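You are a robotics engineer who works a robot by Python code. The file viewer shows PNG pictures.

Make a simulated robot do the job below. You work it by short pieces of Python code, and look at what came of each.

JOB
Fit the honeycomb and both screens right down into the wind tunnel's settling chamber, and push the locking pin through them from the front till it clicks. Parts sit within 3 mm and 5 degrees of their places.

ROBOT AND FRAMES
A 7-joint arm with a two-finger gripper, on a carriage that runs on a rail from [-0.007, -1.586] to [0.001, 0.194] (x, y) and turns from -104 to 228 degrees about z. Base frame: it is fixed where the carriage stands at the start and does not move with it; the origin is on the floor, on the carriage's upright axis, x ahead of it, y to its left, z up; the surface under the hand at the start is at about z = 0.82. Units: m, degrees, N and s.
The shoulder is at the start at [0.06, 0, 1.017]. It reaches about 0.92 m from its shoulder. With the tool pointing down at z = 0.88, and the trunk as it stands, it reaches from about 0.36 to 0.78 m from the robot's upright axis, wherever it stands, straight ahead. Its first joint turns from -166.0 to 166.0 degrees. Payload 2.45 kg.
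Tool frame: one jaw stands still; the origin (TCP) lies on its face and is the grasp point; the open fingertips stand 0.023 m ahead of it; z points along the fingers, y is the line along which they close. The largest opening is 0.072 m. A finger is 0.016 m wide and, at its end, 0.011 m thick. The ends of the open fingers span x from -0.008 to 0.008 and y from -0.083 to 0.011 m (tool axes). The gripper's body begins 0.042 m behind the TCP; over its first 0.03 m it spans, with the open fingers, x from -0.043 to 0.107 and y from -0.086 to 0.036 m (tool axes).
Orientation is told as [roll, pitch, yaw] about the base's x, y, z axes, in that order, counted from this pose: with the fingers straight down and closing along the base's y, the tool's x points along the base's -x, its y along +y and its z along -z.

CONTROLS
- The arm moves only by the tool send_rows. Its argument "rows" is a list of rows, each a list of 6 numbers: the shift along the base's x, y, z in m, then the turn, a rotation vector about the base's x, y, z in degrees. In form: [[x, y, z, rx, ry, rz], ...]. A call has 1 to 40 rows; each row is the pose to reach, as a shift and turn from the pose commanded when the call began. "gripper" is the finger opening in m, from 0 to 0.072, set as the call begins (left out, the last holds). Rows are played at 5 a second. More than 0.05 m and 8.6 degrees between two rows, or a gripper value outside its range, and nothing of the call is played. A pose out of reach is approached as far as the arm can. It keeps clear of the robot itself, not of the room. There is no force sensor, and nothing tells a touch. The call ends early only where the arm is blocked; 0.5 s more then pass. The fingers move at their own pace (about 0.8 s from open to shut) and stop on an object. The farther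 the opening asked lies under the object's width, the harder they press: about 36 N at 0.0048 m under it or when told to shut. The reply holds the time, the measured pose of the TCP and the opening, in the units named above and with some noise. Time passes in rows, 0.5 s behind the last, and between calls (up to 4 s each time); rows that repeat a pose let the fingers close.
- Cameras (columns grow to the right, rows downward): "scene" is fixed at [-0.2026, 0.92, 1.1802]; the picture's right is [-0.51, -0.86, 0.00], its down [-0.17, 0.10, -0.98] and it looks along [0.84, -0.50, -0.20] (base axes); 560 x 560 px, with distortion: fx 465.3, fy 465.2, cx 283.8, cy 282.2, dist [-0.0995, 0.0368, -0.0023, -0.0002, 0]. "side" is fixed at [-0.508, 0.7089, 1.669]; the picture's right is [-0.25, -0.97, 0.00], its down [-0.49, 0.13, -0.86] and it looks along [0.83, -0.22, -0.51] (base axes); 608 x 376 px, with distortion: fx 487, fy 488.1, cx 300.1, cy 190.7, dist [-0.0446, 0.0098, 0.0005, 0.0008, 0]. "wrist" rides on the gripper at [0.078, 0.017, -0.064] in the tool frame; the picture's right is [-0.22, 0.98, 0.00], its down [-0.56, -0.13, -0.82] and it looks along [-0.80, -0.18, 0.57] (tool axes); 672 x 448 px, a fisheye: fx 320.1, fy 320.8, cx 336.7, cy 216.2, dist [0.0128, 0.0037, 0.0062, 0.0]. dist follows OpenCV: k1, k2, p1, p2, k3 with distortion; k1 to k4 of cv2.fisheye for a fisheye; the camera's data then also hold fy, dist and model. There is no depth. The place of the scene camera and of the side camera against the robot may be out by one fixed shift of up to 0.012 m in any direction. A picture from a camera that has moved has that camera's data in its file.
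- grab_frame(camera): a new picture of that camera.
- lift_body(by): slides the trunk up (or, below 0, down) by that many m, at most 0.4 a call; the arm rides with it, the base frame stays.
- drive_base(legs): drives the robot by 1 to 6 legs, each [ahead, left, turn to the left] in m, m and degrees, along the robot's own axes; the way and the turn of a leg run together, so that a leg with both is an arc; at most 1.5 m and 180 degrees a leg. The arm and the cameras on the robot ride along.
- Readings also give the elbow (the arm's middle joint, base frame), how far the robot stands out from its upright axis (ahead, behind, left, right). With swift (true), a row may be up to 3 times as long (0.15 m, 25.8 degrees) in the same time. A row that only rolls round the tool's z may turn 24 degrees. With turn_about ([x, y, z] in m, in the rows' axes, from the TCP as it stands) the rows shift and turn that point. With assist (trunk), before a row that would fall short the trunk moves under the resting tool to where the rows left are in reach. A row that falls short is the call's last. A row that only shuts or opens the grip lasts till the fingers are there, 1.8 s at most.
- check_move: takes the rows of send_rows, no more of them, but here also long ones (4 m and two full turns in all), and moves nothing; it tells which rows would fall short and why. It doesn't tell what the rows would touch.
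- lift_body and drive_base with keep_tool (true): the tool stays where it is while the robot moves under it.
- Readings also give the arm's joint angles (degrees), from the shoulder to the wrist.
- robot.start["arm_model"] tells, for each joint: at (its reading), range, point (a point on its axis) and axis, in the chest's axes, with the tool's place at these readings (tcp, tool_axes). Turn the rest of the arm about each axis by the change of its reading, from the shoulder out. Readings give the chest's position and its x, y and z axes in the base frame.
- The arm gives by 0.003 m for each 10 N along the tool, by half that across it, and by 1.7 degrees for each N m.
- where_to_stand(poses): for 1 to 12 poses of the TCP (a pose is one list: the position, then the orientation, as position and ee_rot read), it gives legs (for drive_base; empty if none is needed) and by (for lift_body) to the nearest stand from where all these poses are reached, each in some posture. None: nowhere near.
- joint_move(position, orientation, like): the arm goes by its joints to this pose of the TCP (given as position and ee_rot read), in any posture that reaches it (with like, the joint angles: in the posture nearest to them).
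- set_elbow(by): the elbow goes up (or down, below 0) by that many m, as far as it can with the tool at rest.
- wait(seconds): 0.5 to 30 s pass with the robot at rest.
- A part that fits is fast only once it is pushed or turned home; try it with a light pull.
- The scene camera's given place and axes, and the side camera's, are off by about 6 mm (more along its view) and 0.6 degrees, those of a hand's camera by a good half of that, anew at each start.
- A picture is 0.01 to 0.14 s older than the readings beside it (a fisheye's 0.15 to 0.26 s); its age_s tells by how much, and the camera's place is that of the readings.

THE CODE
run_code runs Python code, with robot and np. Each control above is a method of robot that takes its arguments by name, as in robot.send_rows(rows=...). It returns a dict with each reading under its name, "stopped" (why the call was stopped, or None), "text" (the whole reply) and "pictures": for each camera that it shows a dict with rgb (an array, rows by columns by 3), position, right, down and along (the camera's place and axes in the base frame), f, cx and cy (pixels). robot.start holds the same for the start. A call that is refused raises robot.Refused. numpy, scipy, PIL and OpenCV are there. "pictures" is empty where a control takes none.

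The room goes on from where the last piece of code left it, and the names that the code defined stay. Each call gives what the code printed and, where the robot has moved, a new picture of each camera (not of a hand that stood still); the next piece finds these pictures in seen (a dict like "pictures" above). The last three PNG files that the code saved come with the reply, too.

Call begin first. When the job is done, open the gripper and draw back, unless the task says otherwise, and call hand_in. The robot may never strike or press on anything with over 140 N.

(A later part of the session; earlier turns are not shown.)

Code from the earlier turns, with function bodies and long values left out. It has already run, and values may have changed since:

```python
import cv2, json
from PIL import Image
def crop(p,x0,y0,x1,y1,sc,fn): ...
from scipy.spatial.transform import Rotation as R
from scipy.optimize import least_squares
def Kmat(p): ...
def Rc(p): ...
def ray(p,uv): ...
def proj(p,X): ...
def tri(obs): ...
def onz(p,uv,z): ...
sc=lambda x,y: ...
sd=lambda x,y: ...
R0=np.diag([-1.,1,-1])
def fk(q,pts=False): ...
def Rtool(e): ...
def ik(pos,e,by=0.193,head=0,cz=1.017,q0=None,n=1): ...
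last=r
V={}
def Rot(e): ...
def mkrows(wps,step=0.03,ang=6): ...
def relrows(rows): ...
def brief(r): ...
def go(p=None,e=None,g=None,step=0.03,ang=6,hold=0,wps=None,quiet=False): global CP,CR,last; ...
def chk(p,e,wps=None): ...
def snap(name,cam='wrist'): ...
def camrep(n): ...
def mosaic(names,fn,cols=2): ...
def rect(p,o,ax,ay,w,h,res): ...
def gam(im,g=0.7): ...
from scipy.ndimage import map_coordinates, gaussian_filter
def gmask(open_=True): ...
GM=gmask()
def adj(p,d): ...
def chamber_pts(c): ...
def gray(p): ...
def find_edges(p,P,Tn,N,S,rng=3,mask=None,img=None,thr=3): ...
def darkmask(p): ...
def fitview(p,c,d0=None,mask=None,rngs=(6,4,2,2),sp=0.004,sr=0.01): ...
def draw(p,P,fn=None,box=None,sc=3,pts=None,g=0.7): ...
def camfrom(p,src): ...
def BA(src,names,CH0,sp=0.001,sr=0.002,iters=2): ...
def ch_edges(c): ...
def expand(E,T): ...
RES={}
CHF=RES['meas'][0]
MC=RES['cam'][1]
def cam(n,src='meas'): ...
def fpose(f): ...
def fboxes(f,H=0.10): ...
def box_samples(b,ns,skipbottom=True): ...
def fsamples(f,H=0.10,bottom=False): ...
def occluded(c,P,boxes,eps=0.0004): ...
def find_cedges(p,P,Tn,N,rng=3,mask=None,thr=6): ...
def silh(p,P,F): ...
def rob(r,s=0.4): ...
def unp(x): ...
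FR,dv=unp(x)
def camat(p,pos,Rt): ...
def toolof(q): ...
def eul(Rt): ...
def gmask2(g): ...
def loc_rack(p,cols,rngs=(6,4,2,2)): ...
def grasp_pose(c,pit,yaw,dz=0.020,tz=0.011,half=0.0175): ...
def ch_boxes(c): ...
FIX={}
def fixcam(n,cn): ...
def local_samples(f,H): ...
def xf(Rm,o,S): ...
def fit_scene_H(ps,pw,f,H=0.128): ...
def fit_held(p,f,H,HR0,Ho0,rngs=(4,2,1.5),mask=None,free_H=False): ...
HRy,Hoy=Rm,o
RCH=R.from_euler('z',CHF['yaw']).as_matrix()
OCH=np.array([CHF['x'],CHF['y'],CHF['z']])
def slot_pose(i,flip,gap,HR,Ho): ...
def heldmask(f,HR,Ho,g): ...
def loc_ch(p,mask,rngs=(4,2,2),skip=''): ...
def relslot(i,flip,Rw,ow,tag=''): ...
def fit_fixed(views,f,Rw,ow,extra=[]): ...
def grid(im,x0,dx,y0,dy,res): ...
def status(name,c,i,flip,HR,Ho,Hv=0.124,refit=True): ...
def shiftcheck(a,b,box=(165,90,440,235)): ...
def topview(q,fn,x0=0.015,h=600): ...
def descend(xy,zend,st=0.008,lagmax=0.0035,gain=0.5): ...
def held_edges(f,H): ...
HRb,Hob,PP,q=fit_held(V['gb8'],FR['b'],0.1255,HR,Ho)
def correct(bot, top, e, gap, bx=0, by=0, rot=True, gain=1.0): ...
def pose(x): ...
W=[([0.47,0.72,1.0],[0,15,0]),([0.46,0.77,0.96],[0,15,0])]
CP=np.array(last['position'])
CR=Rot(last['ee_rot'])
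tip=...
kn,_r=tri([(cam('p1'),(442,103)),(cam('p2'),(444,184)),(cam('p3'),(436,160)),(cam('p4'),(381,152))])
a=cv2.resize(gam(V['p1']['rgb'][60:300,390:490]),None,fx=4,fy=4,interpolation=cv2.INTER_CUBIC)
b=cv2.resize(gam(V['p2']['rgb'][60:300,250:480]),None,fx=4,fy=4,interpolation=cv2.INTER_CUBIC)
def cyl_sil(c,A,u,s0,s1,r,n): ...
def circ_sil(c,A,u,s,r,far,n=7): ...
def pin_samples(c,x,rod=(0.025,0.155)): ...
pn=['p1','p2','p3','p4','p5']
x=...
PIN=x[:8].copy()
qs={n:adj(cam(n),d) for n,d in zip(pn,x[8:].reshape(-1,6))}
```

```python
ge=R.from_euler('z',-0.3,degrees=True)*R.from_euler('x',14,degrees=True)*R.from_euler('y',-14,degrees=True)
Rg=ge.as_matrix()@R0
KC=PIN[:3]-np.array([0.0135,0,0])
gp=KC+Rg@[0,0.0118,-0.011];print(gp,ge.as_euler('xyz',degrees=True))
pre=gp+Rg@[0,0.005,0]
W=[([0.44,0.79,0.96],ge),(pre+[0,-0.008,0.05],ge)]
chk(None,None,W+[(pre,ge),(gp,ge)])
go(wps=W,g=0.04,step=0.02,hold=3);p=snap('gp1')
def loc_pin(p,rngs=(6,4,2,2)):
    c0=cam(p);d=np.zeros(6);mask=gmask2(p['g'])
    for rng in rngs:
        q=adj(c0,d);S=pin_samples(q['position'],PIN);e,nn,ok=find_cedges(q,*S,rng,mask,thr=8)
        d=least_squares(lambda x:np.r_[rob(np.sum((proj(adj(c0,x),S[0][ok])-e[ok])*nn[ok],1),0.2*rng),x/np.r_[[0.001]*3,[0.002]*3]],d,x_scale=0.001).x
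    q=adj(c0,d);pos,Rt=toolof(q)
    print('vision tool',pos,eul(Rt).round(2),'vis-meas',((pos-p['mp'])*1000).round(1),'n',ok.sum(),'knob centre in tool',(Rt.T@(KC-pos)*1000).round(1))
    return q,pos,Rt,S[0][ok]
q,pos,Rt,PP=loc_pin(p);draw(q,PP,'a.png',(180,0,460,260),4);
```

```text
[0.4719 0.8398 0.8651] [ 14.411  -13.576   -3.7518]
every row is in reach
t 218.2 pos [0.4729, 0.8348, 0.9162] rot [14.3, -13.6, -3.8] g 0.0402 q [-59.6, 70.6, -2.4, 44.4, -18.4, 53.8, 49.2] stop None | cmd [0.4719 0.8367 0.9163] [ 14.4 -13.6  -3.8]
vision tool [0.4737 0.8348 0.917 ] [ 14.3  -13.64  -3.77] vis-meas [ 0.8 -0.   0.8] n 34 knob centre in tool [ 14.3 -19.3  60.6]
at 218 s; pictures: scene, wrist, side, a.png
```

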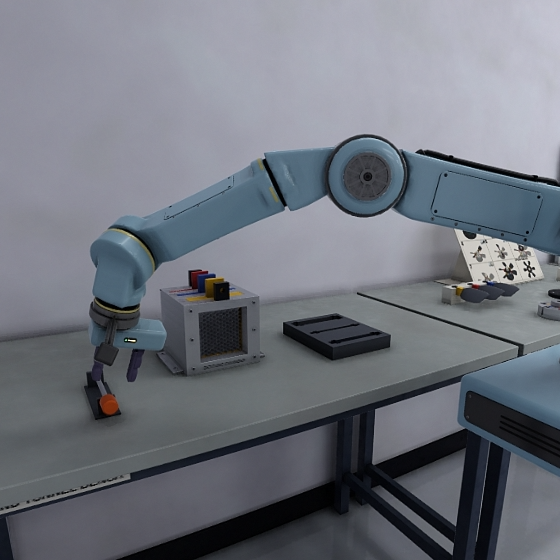

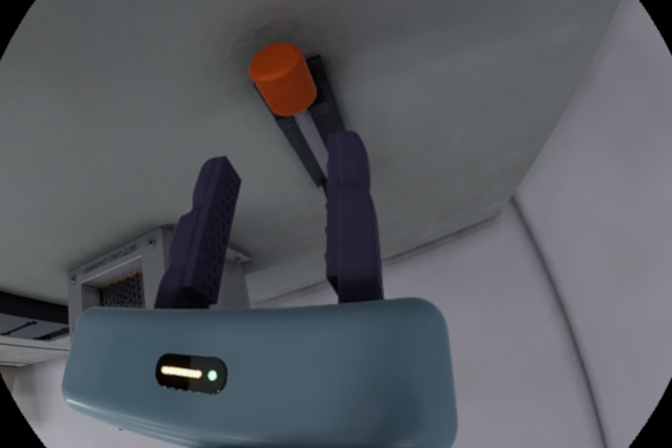

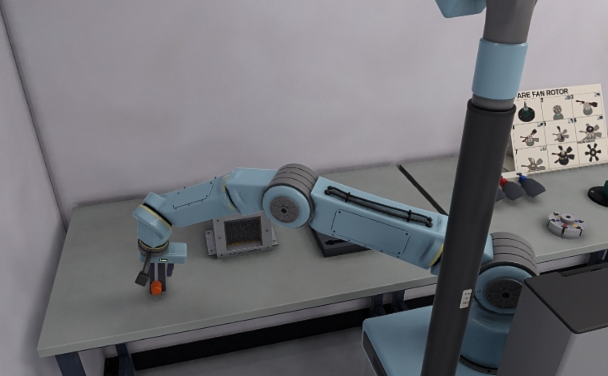

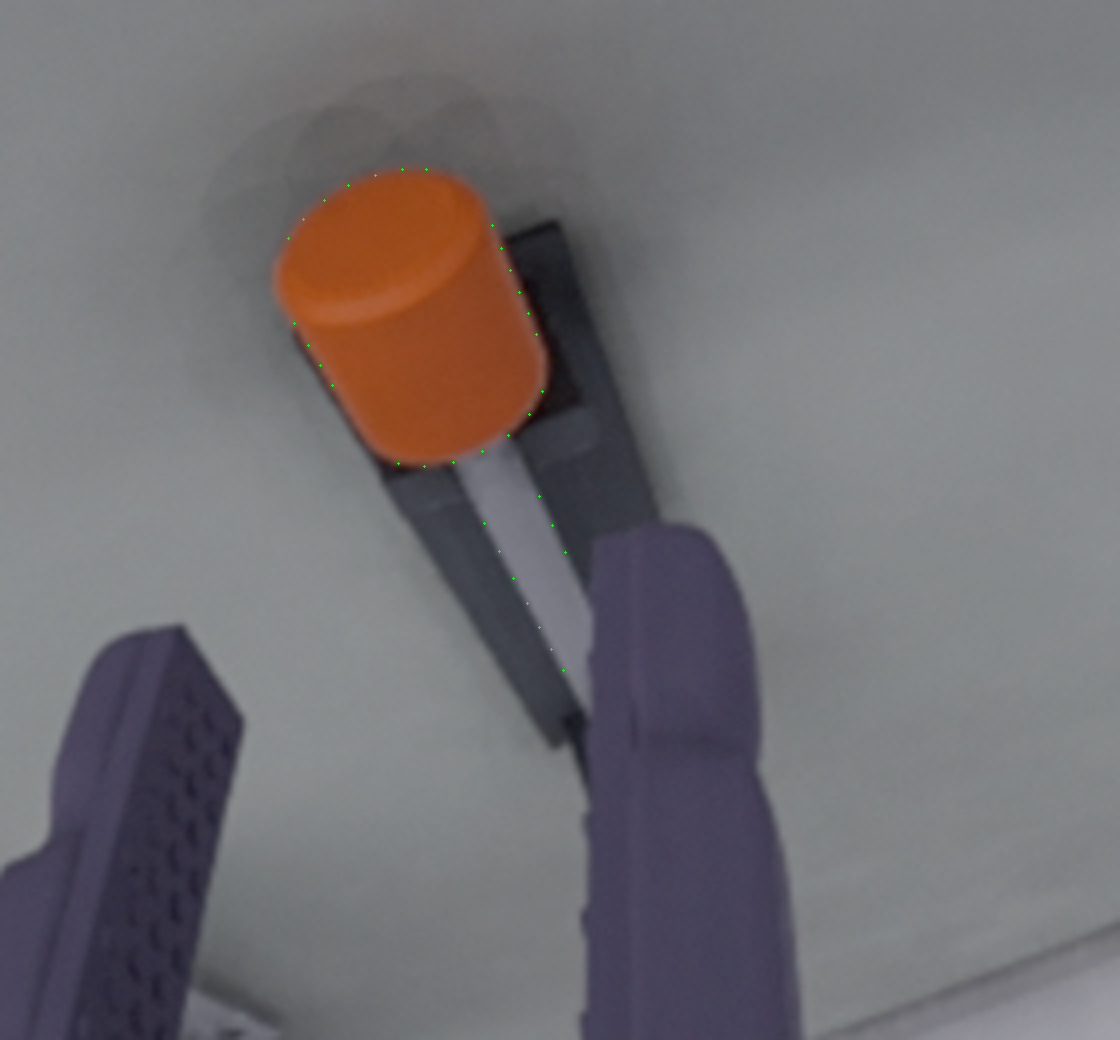

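```python
go(gp+Rg@[0,0.004,0]+[-0.001,0.001,0],ge,step=0.01,hold=3);p=snap('gp2')
q,pos,Rt,PP=loc_pin(p);print('target',gp)
go(CP+(gp-pos)+Rg@[0,0.0005,0],ge,hold=3);p=snap('gp3')
q,pos,Rt,PP=loc_pin(p);draw(q,PP,'a.png',(180,60,460,300),4);
```

```text
t 220.0 pos [0.4719, 0.8445, 0.8646] rot [14.3, -13.6, -3.8] g 0.0402 q [-60.1, 77.2, -2.7, 38.9, -18.0, 52.5, 50.4] stop None | cmd [0.4709 0.8447 0.8661] [ 14.4 -13.6  -3.8]
vision tool [0.4725 0.8432 0.8652] [ 14.28 -13.63  -3.81] vis-meas [ 0.6 -1.3  0.6] n 24 knob centre in tool [  0.4 -15.   10.2]
target [0.4719 0.8398 0.8651]
t 220.9 pos [0.4721, 0.8406, 0.8649] rot [14.3, -13.7, -3.9] g 0.0402 q [-60.0, 76.4, -2.6, 40.5, -17.8, 51.5, 50.7] stop None | cmd [0.4704 0.8419 0.8662] [ 14.4 -13.6  -3.8]
vision tool [0.4716 0.841  0.8664] [ 14.3  -13.74  -3.92] vis-meas [-0.5  0.4  1.5] n 19 knob centre in tool [ -0.1 -13.2  12. ]
at 221 s; pictures: scene, wrist, side, a.png
```

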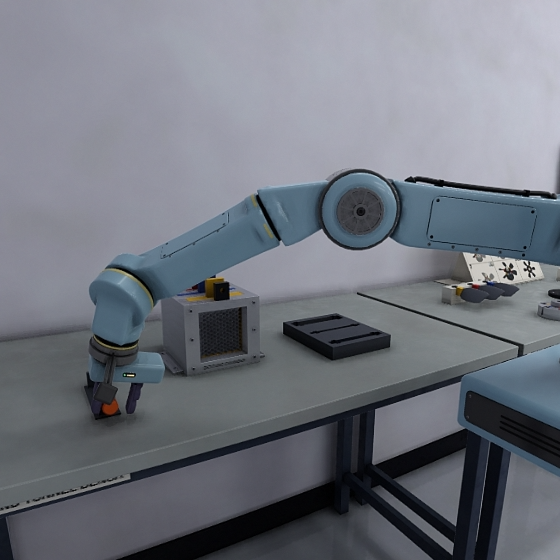

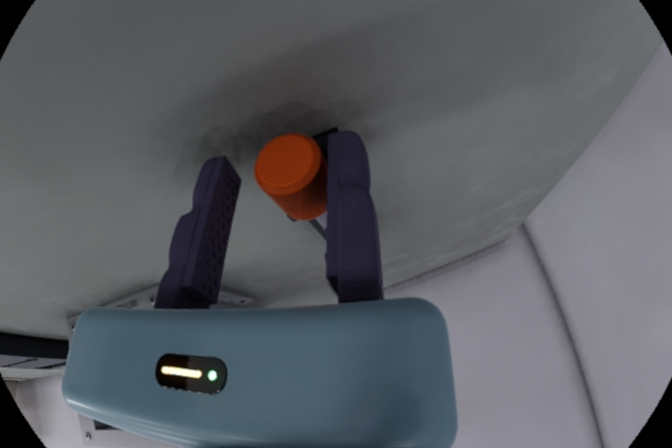

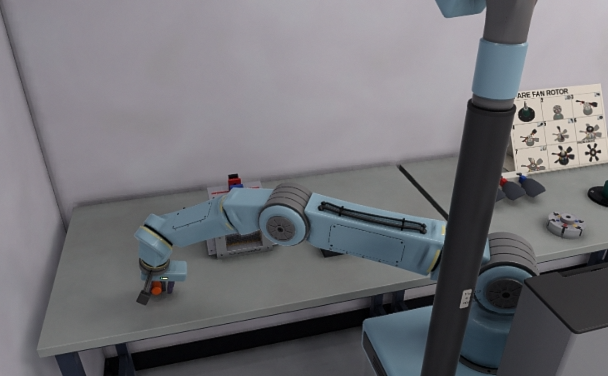

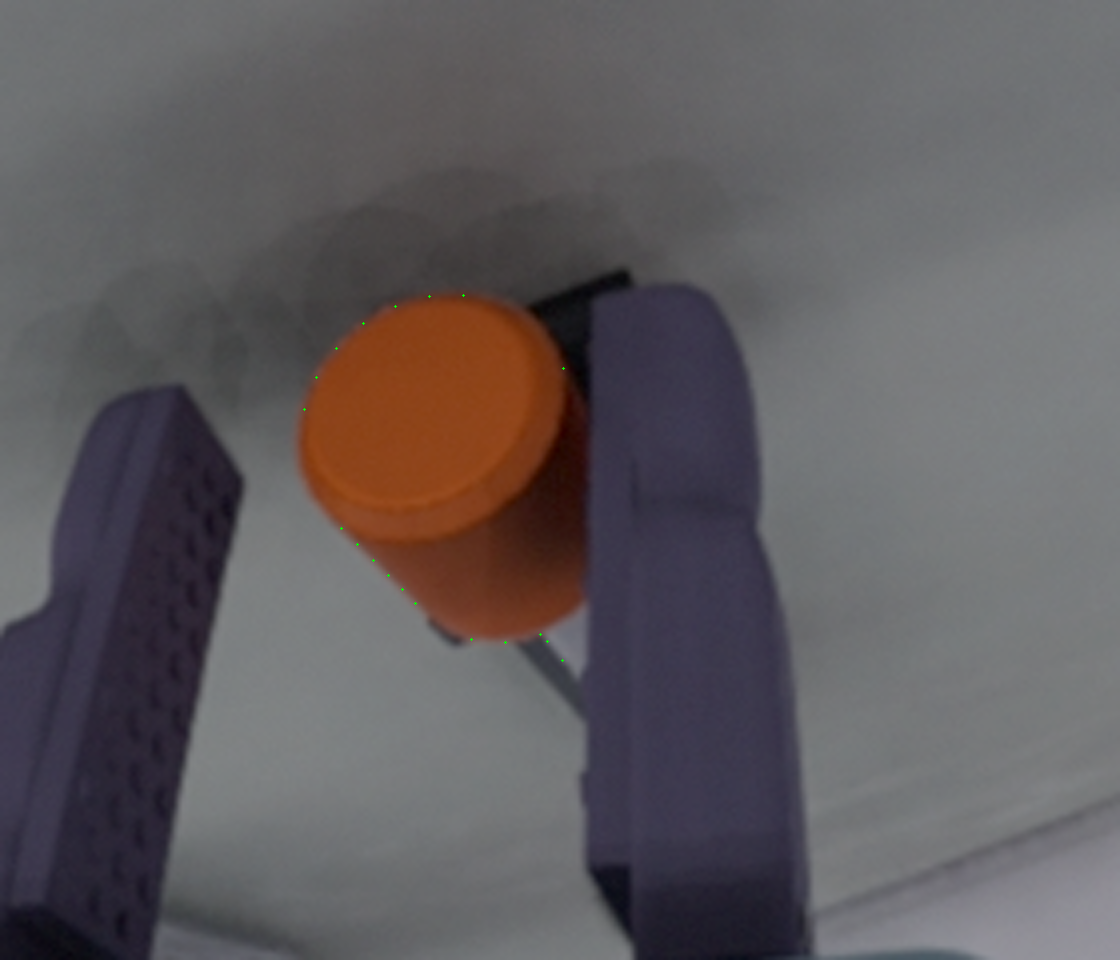

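```python
go(CP+Rg@[0,-0.0009,0.0005],CR,g=0.028,hold=3)
go(g=0.0,hold=4);p=snap('gp4');q4,pos4,Rt4,PP=loc_pin(p)
go(CP+[0,0,0.02],step=0.004,hold=1);p=snap('gp5')
go(CP+[0,-0.01,0.04],step=0.01,hold=2);p=snap('gp6')
ims=[cv2.resize(gam(V[n]['rgb'][110:290,220:380]),None,fx=4,fy=4,interpolation=cv2.INTER_CUBIC) for n in ('gp4','gp6')]
Image.fromarray(np.hstack(ims)).save('a.png')
```

```text
t 221.8 pos [0.4721, 0.8406, 0.8646] rot [14.3, -13.7, -3.8] g 0.0281 q [-59.9, 76.3, -2.5, 41.1, -17.7, 51.0, 50.8] stop None | cmd [0.4705 0.8411 0.8655] [ 14.4 -13.6  -3.8]
t 223.4 pos [0.4722, 0.8405, 0.8645] rot [14.2, -13.6, -3.9] g 0.023 q [-59.9, 76.3, -2.6, 41.0, -17.7, 51.0, 50.9] stop None | cmd [0.4705 0.8411 0.8655] [ 14.4 -13.6  -3.8]
vision tool [0.472  0.8394 0.8649] [ 14.18 -13.61  -3.94] vis-meas [-0.2 -1.1  0.4] n 10 knob centre in tool [  0.  -11.3  10.9]
t 224.9 pos [0.4722, 0.8398, 0.8834] rot [14.3, -13.6, -3.7] g 0.023 q [-60.0, 74.4, -2.6, 41.6, -17.9, 52.6, 50.0] stop None | cmd [0.4705 0.8411 0.8855] [ 14.4 -13.6  -3.8]
t 226.6 pos [0.4713, 0.83, 0.9237] rot [14.3, -13.6, -3.7] g 0.023 q [-59.6, 68.5, -2.6, 47.7, -17.7, 52.3, 49.5] stop None | cmd [0.4705 0.8311 0.9255] [ 14.4 -13.6  -3.8]
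at 227 s; pictures: scene, wrist, side, a.png
```

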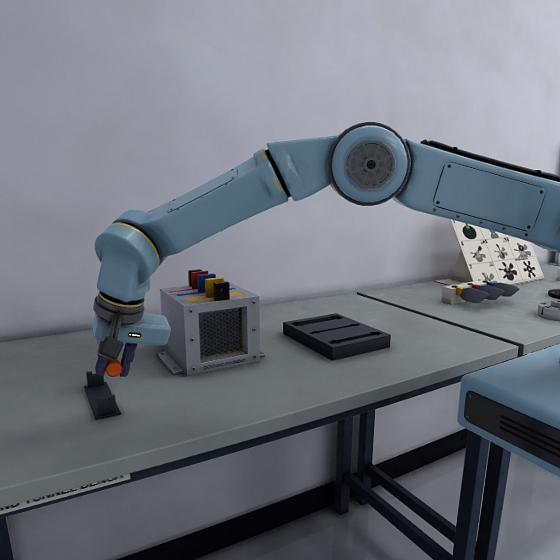

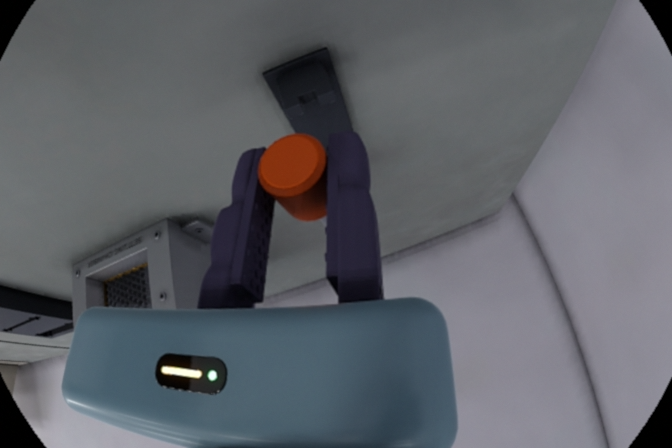

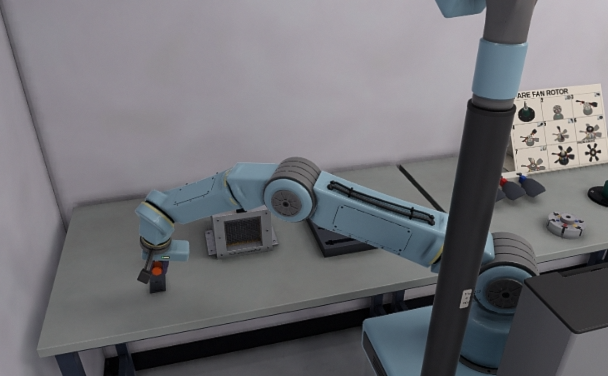

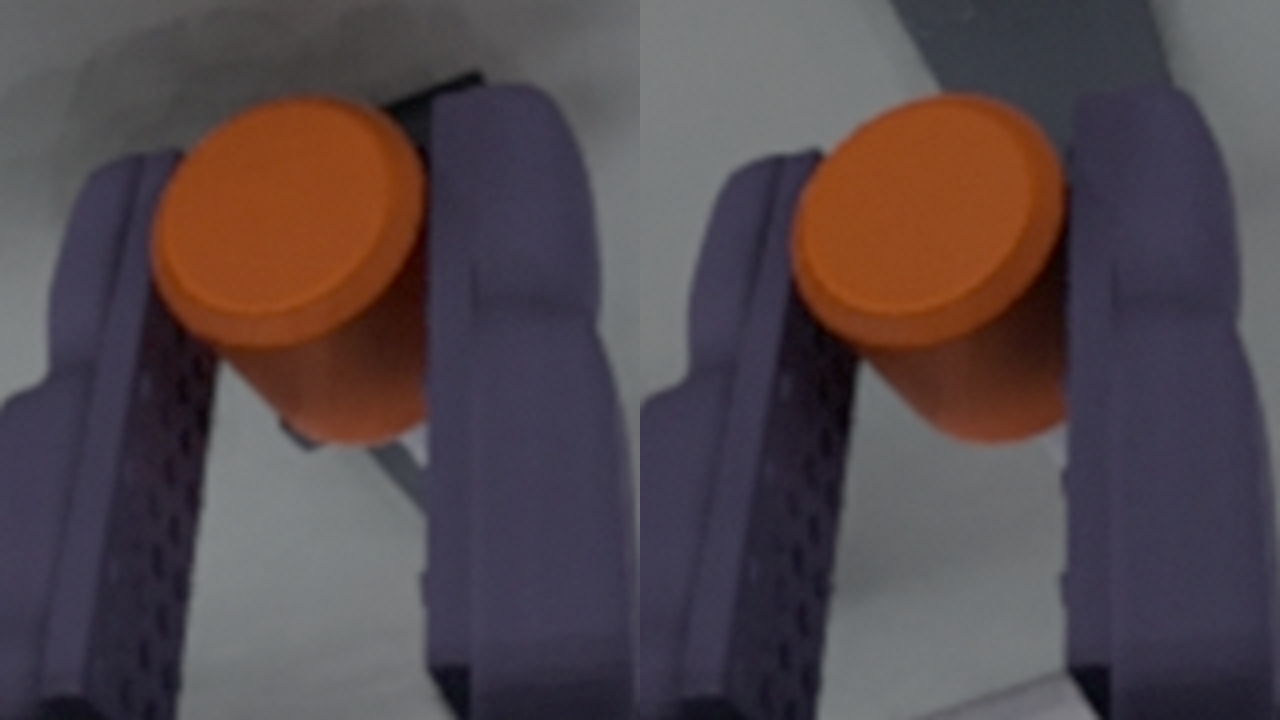

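```python
PA=Rt4.T@(PIN[:3]-pos4);PU=Rt4.T@np.array([1,PIN[3],PIN[4]]);print(PA,PU)
PU[1]=0;PU/=np.linalg.norm(PU);PA[1]=-0.0116
def face(q,x,fn=None,g=0.4):
    return grid(gam(rect(q,OCH+RCH@np.array([x,0.025,0.04]),RCH@[0,-1,0],RCH@[0,0,-1],450,450,0.0001),g),25,-1,40,-1,0.0001)
ims=[]
for n,xx,mk in [('h1',-0.080,None),('c4',-0.080,None),('c8',0.069,None)]:
    q=RES['meas'][3][n] if n[0]=='c' else loc_ch(V[n],GM|darkmask(V[n]))[0]
    ims.append(face(q,xx))
q=loc_ch(V['y17'],heldmask(FR['y'],HRy,Hoy,0.0356))[0];ims.append(face(q,CHF['x1']+0.0055,g=0.6))
q=loc_ch(V['y18'],gmask2(0.052))[0];ims.append(face(q,-0.069))
q=loc_ch(V['b17'],heldmask(FR['b'],HRb,Hob,0.0356))[0];ims.append(face(q,CHF['x2']+0.0055))
Image.fromarray(np.vstack([np.hstack(ims[:3]),np.hstack(ims[3:])])).save('a.png')
```

```text
[-0.0131 -0.0111  0.0142] [-0.9709  0.0049  0.2397]
tool [0.5223 0.5565 1.0179] [ 0.21  0.11 -0.2 ] vis-meas [2.2 0.5 0. ] n 61 0.45
tool [0.6239 0.5727 0.9897] [ -0.27  14.64 179.52] vis-meas [-0.9  0.1 -1.7] n 35 0.42
tool [0.6227 0.5684 1.0591] [ -0.34  14.61 179.52] vis-meas [-0.9 -0.6  0.6] n 63 0.64
tool [0.669  0.5727 0.9901] [ -0.03  17.55 179.6 ] vis-meas [-0.3 -0.7 -0.4] n 55 0.67
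at 227 s; pictures: a.png
```

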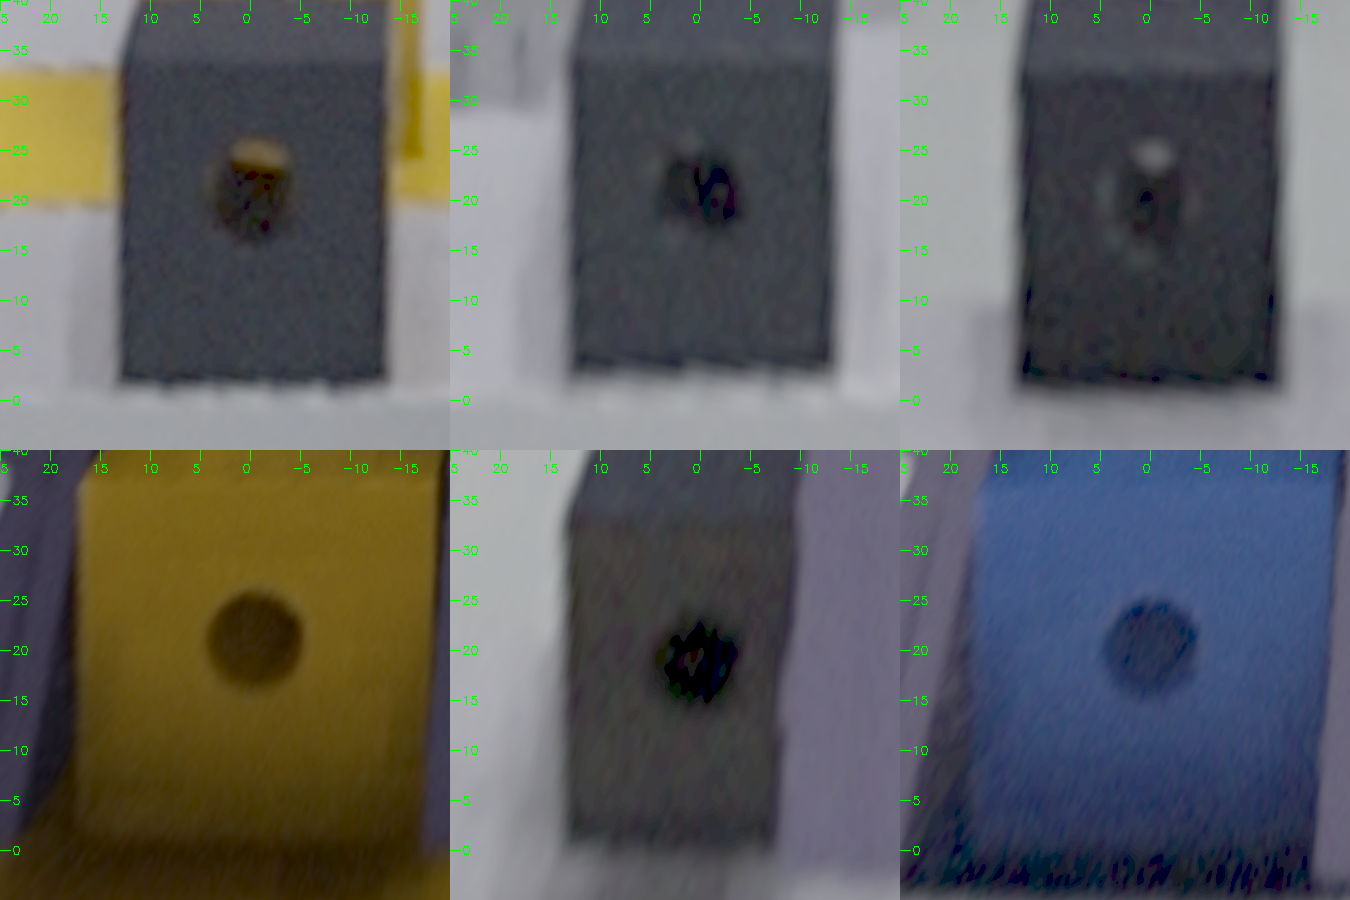

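```python
LP=0.166
def pin_pose(sx,roll,dy=0,dz=0,PA_=None,PU_=None):
    # sx: tip position along the chamber x, relative to the front lug's face
    A=PA if PA_ is None else PA_;U=PU if PU_ is None else PU_
    Rt=RCH@R.from_euler('x',roll,degrees=True).as_matrix()@Rtool([0,-14,0])
    ax=RCH[:,0];u=Rt@U;Rt=R.from_rotvec(np.cross(u,ax)).as_matrix()@Rt
    tip=OCH+RCH@np.array([-0.079+sx,dy,0.020+dz])
    return tip-Rt@(A+U*LP),R.from_matrix(Rt@R0.T)
tp,tr=pin_pose(-0.015,30);print(tp,tr.as_euler('xyz',degrees=True))
W=[([0.42,0.80,0.99],CR),([0.375,0.76,0.995],CR),([0.375,tp[1],tp[2]],tr),(tp,tr)]
t2,r2=pin_pose(0.168,0)
chk(None,None,W+[(t2,r2)])
go(wps=W[:3],step=0.02,hold=1);go(tp,tr,step=0.005,hold=3);p=snap('i1');ps=snap('s_i1','scene');pd=snap('d_i1','side')
def pin_line(p,A=None,U=None,n=12):
    A=PA if A is None else A;U=PU if U is None else U
    Rt=p['mr'].as_matrix()@R0;return p['mp']+(A+U*np.linspace(0,LP,n)[:,None])@Rt.T
draw(fixcam(ps,'scene'),pin_line(p),'a.png',(195,260,315,340),11);draw(fixcam(pd,'side'),pin_line(p),'b.png',(205,175,295,265),11);
```

```text
[0.3915 0.5976 0.9948] [ 30.7393 -11.98    -7.4221]
every row is in reach
t 230.9 pos [0.3757, 0.5965, 0.9929] rot [30.6, -11.8, -7.5] g 0.023 q [-38.8, 31.0, 14.0, 123.0, -7.3, -5.7, 63.3] stop None | cmd [0.375  0.5976 0.9948] [ 30.7 -12.   -7.4]
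t 232.3 pos [0.393, 0.5962, 0.9929] rot [30.4, -11.7, -7.5] g 0.023 q [-35.7, 32.3, 15.8, 120.7, -9.0, -3.9, 62.0] stop None | cmd [0.3915 0.5976 0.9948] [ 30.7 -12.   -7.4]
at 232 s; pictures: scene, wrist, side, a.png, b.png
```

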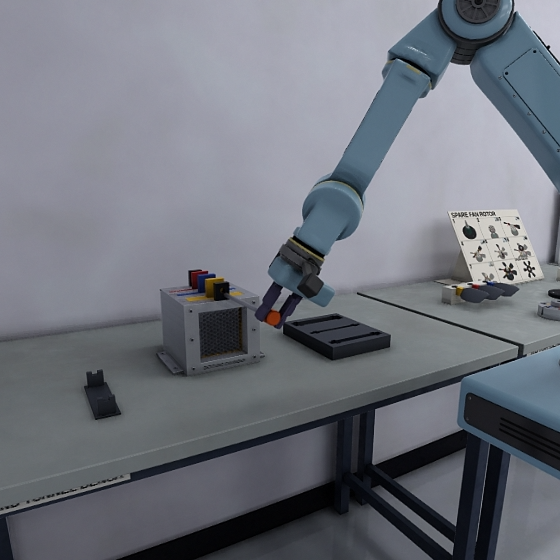

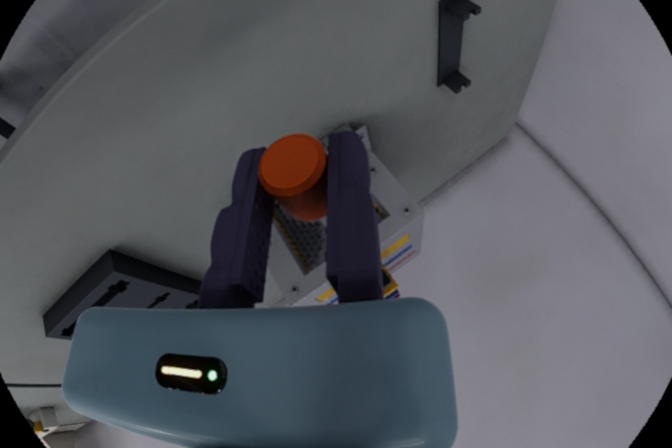

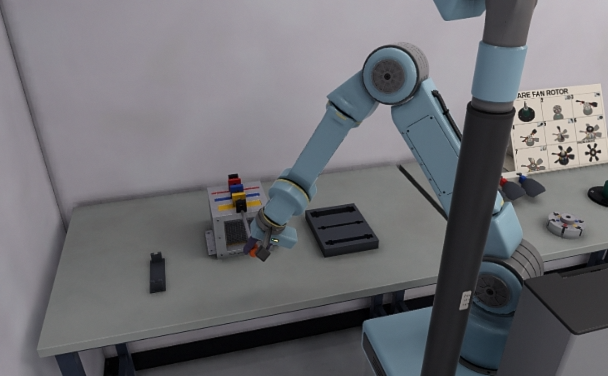

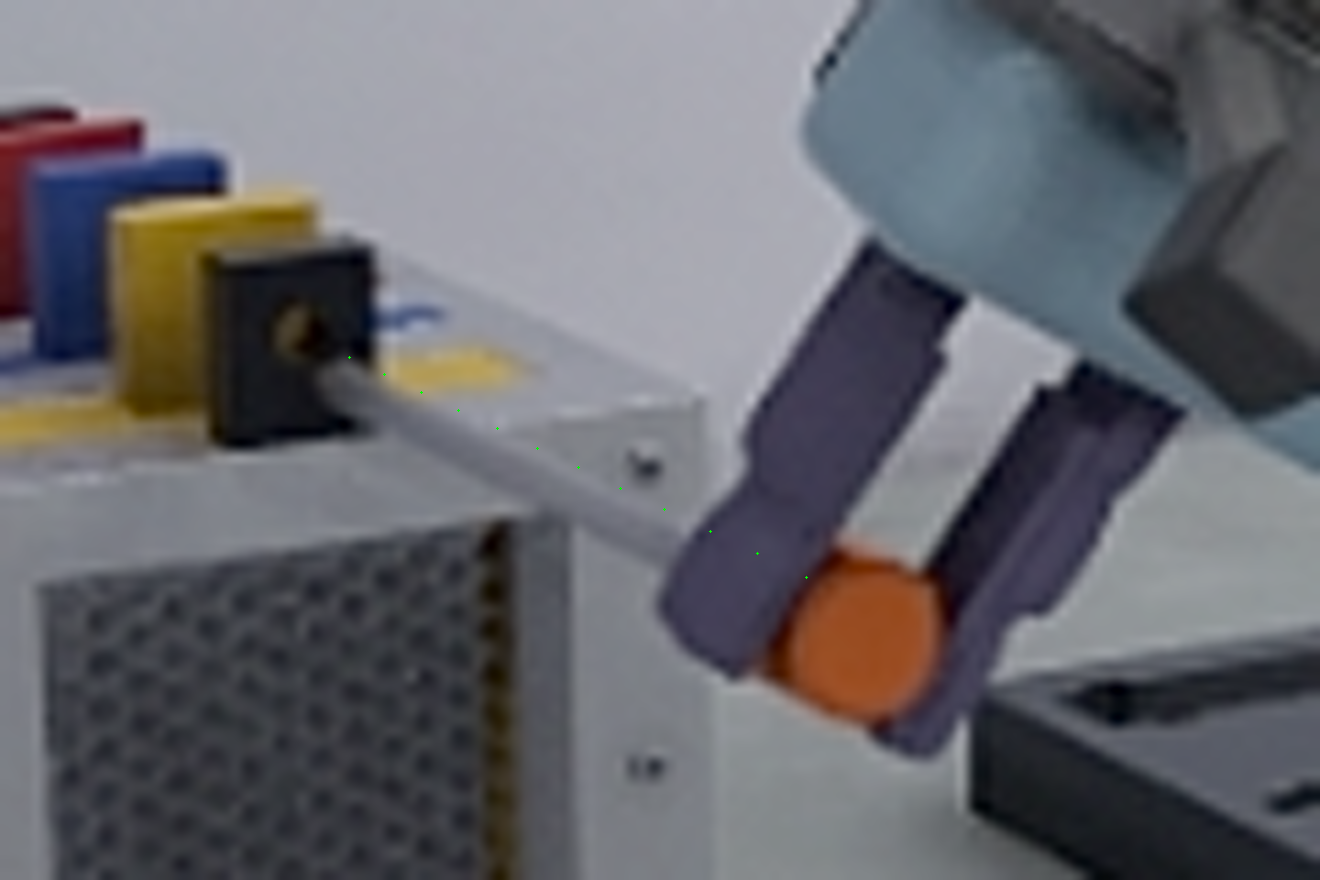

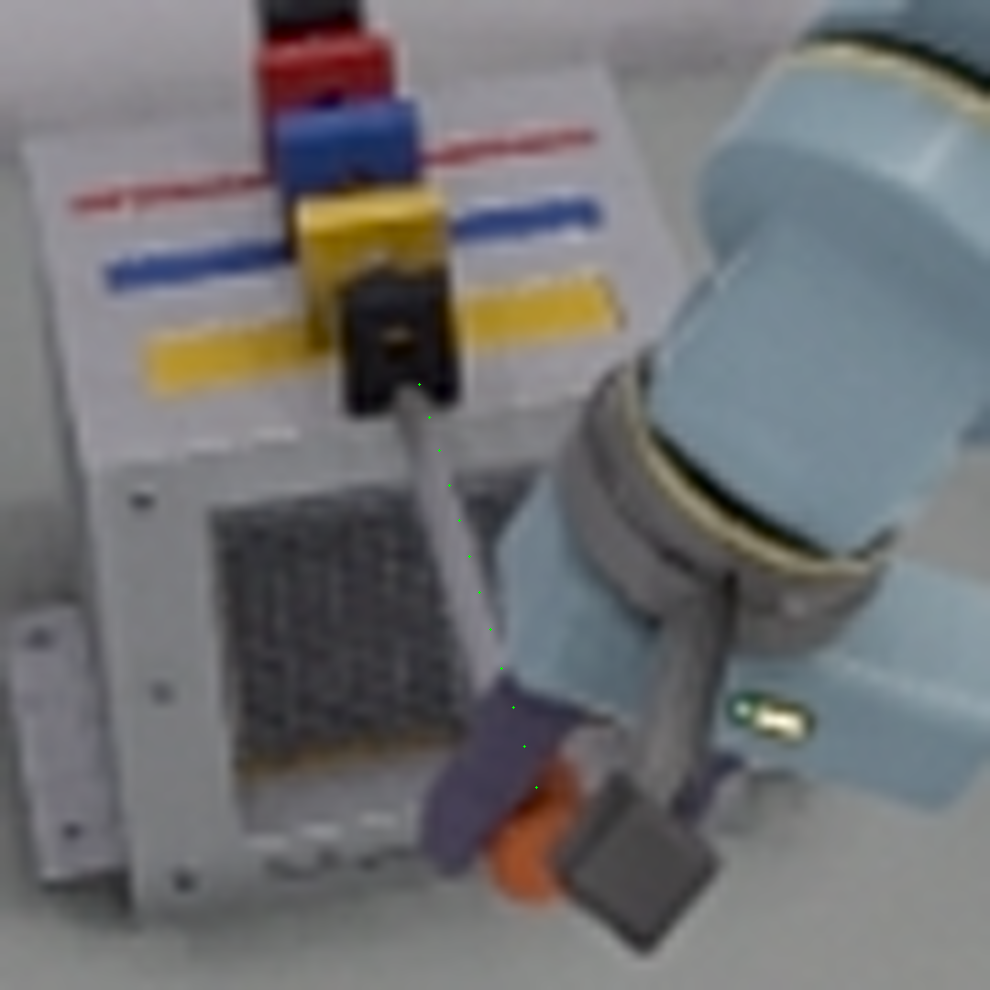

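```python
def full_boxes():
    B=[(RCH,OCH,np.array([-CHF['hx'],-CHF['hy'],-0.135]),np.array([CHF['hx'],CHF['hy'],0])),
       (RCH,OCH,np.array([-0.079,-0.013,0]),np.array([-0.068,0.013,0.0325])),(RCH,OCH,np.array([0.068,-0.013,0]),np.array([0.079,0.013,0.0325]))]
    for i,tt in zip('123',(0.006,0.006,0.004)):
        B.append((RCH,OCH+RCH@[CHF['x'+i],0,0],np.array([-tt,-0.018,0]),np.array([tt,0.018,0.036])))
    return B
def full_edges():
    B=full_boxes();S=[box_samples(b,(2,4,5)) for b in B[1:]];S=[np.concatenate(z) for z in zip(*S)]
    P,Tn,N,_=ch_edges(CHF);k=52
    E=[]
    for sg in(-1,1):
        E.append(([-0.080,sg*0.050,-0.024],[-0.080,sg*0.050,-0.112],[0,1,0],0,10))
        E.append(([-0.080,sg*0.078,-0.004],[-0.080,sg*0.078,-0.13],[0,1,0],0,10))
    E.append(([-0.080,-0.045,-0.018],[-0.080,0.045,-0.018],[0,0,1],0,10))
    F=expand(E,chamber_pts(CHF))
    return S,(np.vstack([P,F[0]]),np.vstack([Tn,F[1]]),np.vstack([N,F[2]]))
def loc_full(c0,sp,sr,mask=None,rngs=(2,1.5),d0=None,thr=8):
    S,G=full_edges();B=full_boxes();d=np.zeros(6) if d0 is None else d0
    P,Tn,N=[np.vstack([S[i],G[i]]) for i in range(3)]
    for rng in rngs:
        q=adj(c0,d);e,nn,ok=find_cedges(q,P,Tn,N,rng,mask,thr=thr);ok[:len(S[0])]&=silh(q,S[0],S[3]);ok&=~occluded(q['position'],P,B)
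        r=least_squares(lambda x:np.r_[rob(np.sum((proj(adj(c0,x),P[ok])-e[ok])*nn[ok],1),0.25*rng),x/np.r_[[sp]*3,[sr]*3]],d,x_scale=0.001);d=r.x
    return adj(c0,d),d,P[ok]
p0s=snap('t','scene');ref={'scene':None}
for cn,pp in (('scene',V['s_i1']),('side',V['d_i1'])):
    q,d,PP=loc_full(pp,0.01,0.01,d0=FIX[cn].copy());print(cn,d[:3]*1000,np.degrees(d[3:]),len(PP))
    hole=OCH+RCH@[-0.079,0,0.02];print(proj(q,hole),proj(fixcam(pp,cn),hole))
    FIX[cn+'2']=d
draw(adj(V['s_i1'],FIX['scene2']),np.vstack([loc_full(V['s_i1'],0.01,0.01,d0=FIX['scene2'])[2],hole,pin_line(p)]),'a.png',(155,255,285,365),10)
draw(adj(V['d_i1'],FIX['side2']),np.vstack([loc_full(V['d_i1'],0.01,0.01,d0=FIX['side2'])[2],hole,pin_line(p)]),'b.png',(200,165,290,265),10)
print(camrep('i1'),toolof(adj(p,MC))[0],p['mp'])
```

```text
scene [-4.4567  5.3775 -9.9529] [-0.6778 -0.2783 -0.201 ] 203
[[222.1236 289.7317]] [[222.4556 289.2853]]
side [-8.4437  6.9022  5.9917] [ 0.2728 -0.0138  0.6115] 223
[[240.8897 205.8862]] [[241.084  205.9552]]
i1 cam in cmd tool [ 77.6  18.  -61.5] in meas tool [ 79.1  19.5 -62.6] meas-cmd [ 1.5 -1.4 -1.9] rot [-38.58 -48.91  93.78] [-39.08 -48.69  93.73]
None [0.3921 0.5983 0.9942] [0.393  0.5962 0.9929]
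at 232 s; pictures: a.png, b.png
```

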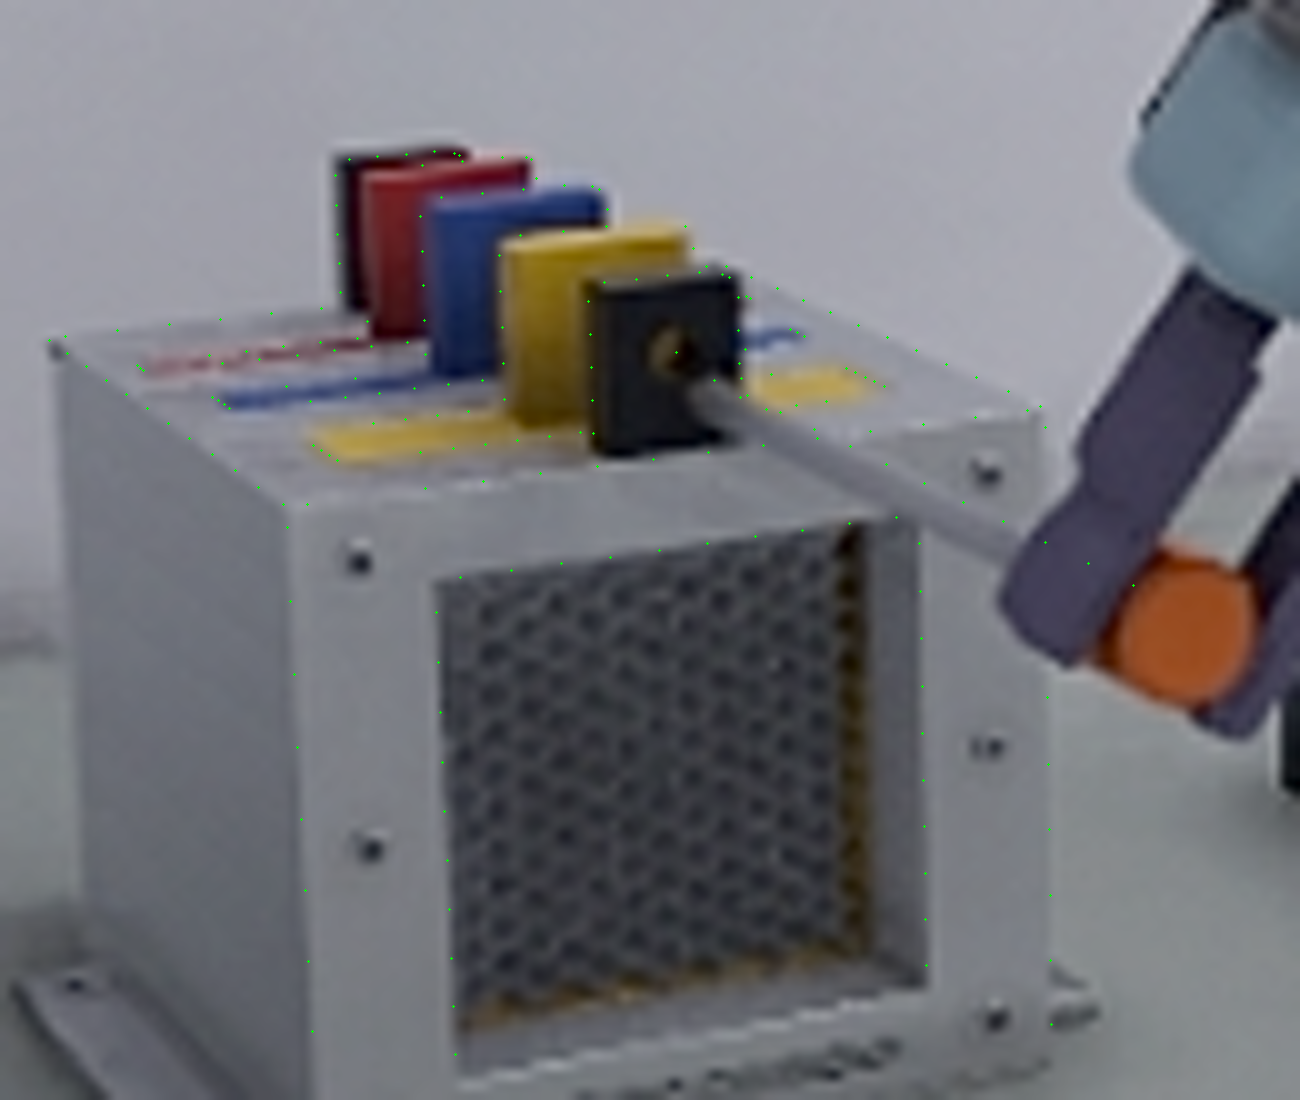

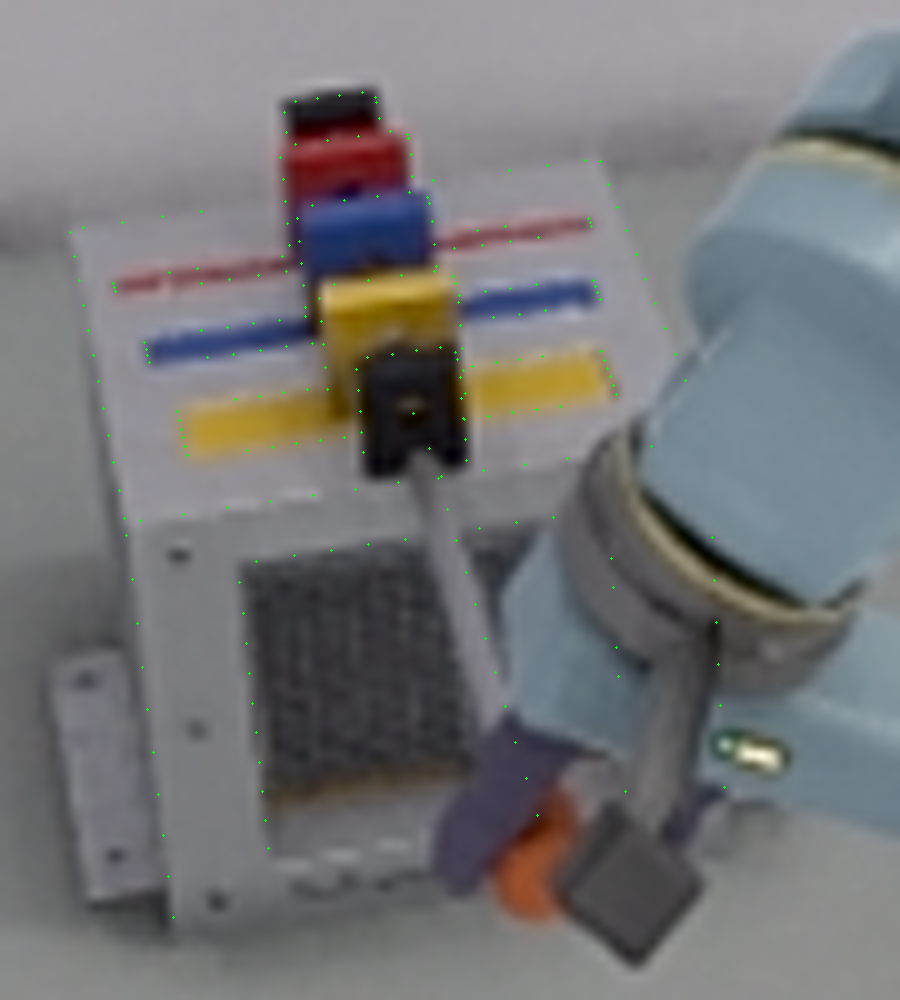

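```python
def fit_rod(p,ps,pd,smin=0.05,show=None):
    Rt=p['mr'].as_matrix()@R0;A0=p['mp']+Rt@PA;T0_=A0+Rt@PU*LP
    views=[adj(ps,FIX['scene2']),adj(pd,FIX['side2'])]
    def line(x):
        A=A0+RCH@[0,x[0],x[1]];T=T0_+RCH@[0,x[2],x[3]];return A,(T-A)/np.linalg.norm(T-A),T
    # template search on colour contrast, then edge refinement
    def score(x):
        A,u,T=line(x);sc_=0
        for q in views:
            P,Tn,N=cyl_sil(q['position'],A,u,smin,LP-0.008,0.004,30);im=q['_f']
            a=proj(q,P);b=proj(q,N)-a;b/=np.linalg.norm(b,axis=1)[:,None]
            g=lambda z:np.stack([map_coordinates(im[...,c],[z[:,1],z[:,0]],order=1) for c in range(3)],1)
            sc_+=np.sqrt(np.linalg.norm(g(a+0.7*b)-g(a-0.7*b),axis=1)+1).sum()
        return -sc_
    for q in views: q['_f']=q['rgb'].astype(float)
    best=min(((score([a,b,a,b]),a,b) for a in np.arange(-6,6.1,1)/1000 for b in np.arange(-8,6.1,1)/1000))
    from scipy.optimize import minimize
    r=minimize(lambda z:score(z/1000)+0.3*((z[0]-z[2])**2+(z[1]-z[3])**2),np.array([best[1],best[2]]*2)*1000,method='Powell');x=r.x/1000
    A,u,T=line(x);loc=lambda X:((RCH.T@(X-OCH)-[-0.079,0,0.02])*1000).round(1)
    print('pred knob',loc(A0),'tip',loc(T0_),'| seen knob',loc(A),'tip',loc(T),'| diff',(x*1000).round(1),'in tool',(Rt.T@(A-A0)*1000).round(1),(Rt.T@(T-T0_)*1000).round(1))
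    if show:
        a=draw(views[0],cyl_sil(views[0]['position'],A,u,0,LP,0.004,30)[0],None,(200,270,290,335),9);b=draw(views[1],cyl_sil(views[1]['position'],A,u,0,LP,0.004,30)[0],None,(215,190,275,255),9)
        Image.fromarray(np.hstack([a,b])).save(show)
    return loc(A),loc(T)
fit_rod(V['i1'],V['s_i1'],V['d_i1'],show='a.png')
for nm,roll,fn in (('i2',12,'b.png'),('i3',-20,'c.png')):
    tp,tr=pin_pose(-0.015,roll);go(tp,tr,ang=4,hold=3)
    fit_rod(snap(nm),snap('s_'+nm,'scene'),snap('d_'+nm,'side'),show=fn)
```

```text
pred knob [-179.6   -1.5   -1.9] tip [-13.6  -2.   -2.8] | seen knob [-179.6    2.5    2.8] tip [-13.6   1.7   3.9] | diff [4.1 4.7 3.7 6.7] in tool [-0.5  5.9 -2. ] [-0.9  6.6 -3.9]
t 234.0 pos [0.3938, 0.5998, 0.9912] rot [12.4, -13.7, -3.5] g 0.023 q [-53.5, 33.1, -1.4, 111.8, -15.8, 20.3, 58.8] stop None | cmd [0.3915 0.6021 0.9926] [ 12.3 -13.6  -3.3]
pred knob [-178.7   -2.3   -1.3] tip [-12.7  -2.8  -0.9] | seen knob [-178.7    3.5   -3.6] tip [-12.7   0.3  -3. ] | diff [ 5.8 -2.3  3.  -2.1] in tool [0.8 5.2 3.3] [0.7 2.5 2.6]
t 236.3 pos [0.3922, 0.6072, 0.9849] rot [-20.6, -13.5, 4.4] g 0.023 q [-67.3, 43.6, -12.6, 93.3, -34.5, 63.5, 49.6] stop None | cmd [0.3916 0.6075 0.9858] [-20.6 -13.    4.4]
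pred knob [-180.3   -0.3   -0.7] tip [-14.3  -0.4   0.7] | seen knob [-180.3    3.    -0.7] tip [-14.3   3.   -1.6] | diff [ 3.3  0.   3.5 -2.3] in tool [-0.3  3.1 -1.1] [0.2 4.  0.9]
at 236 s; pictures: scene, wrist, side, a.png, b.png, c.png
```

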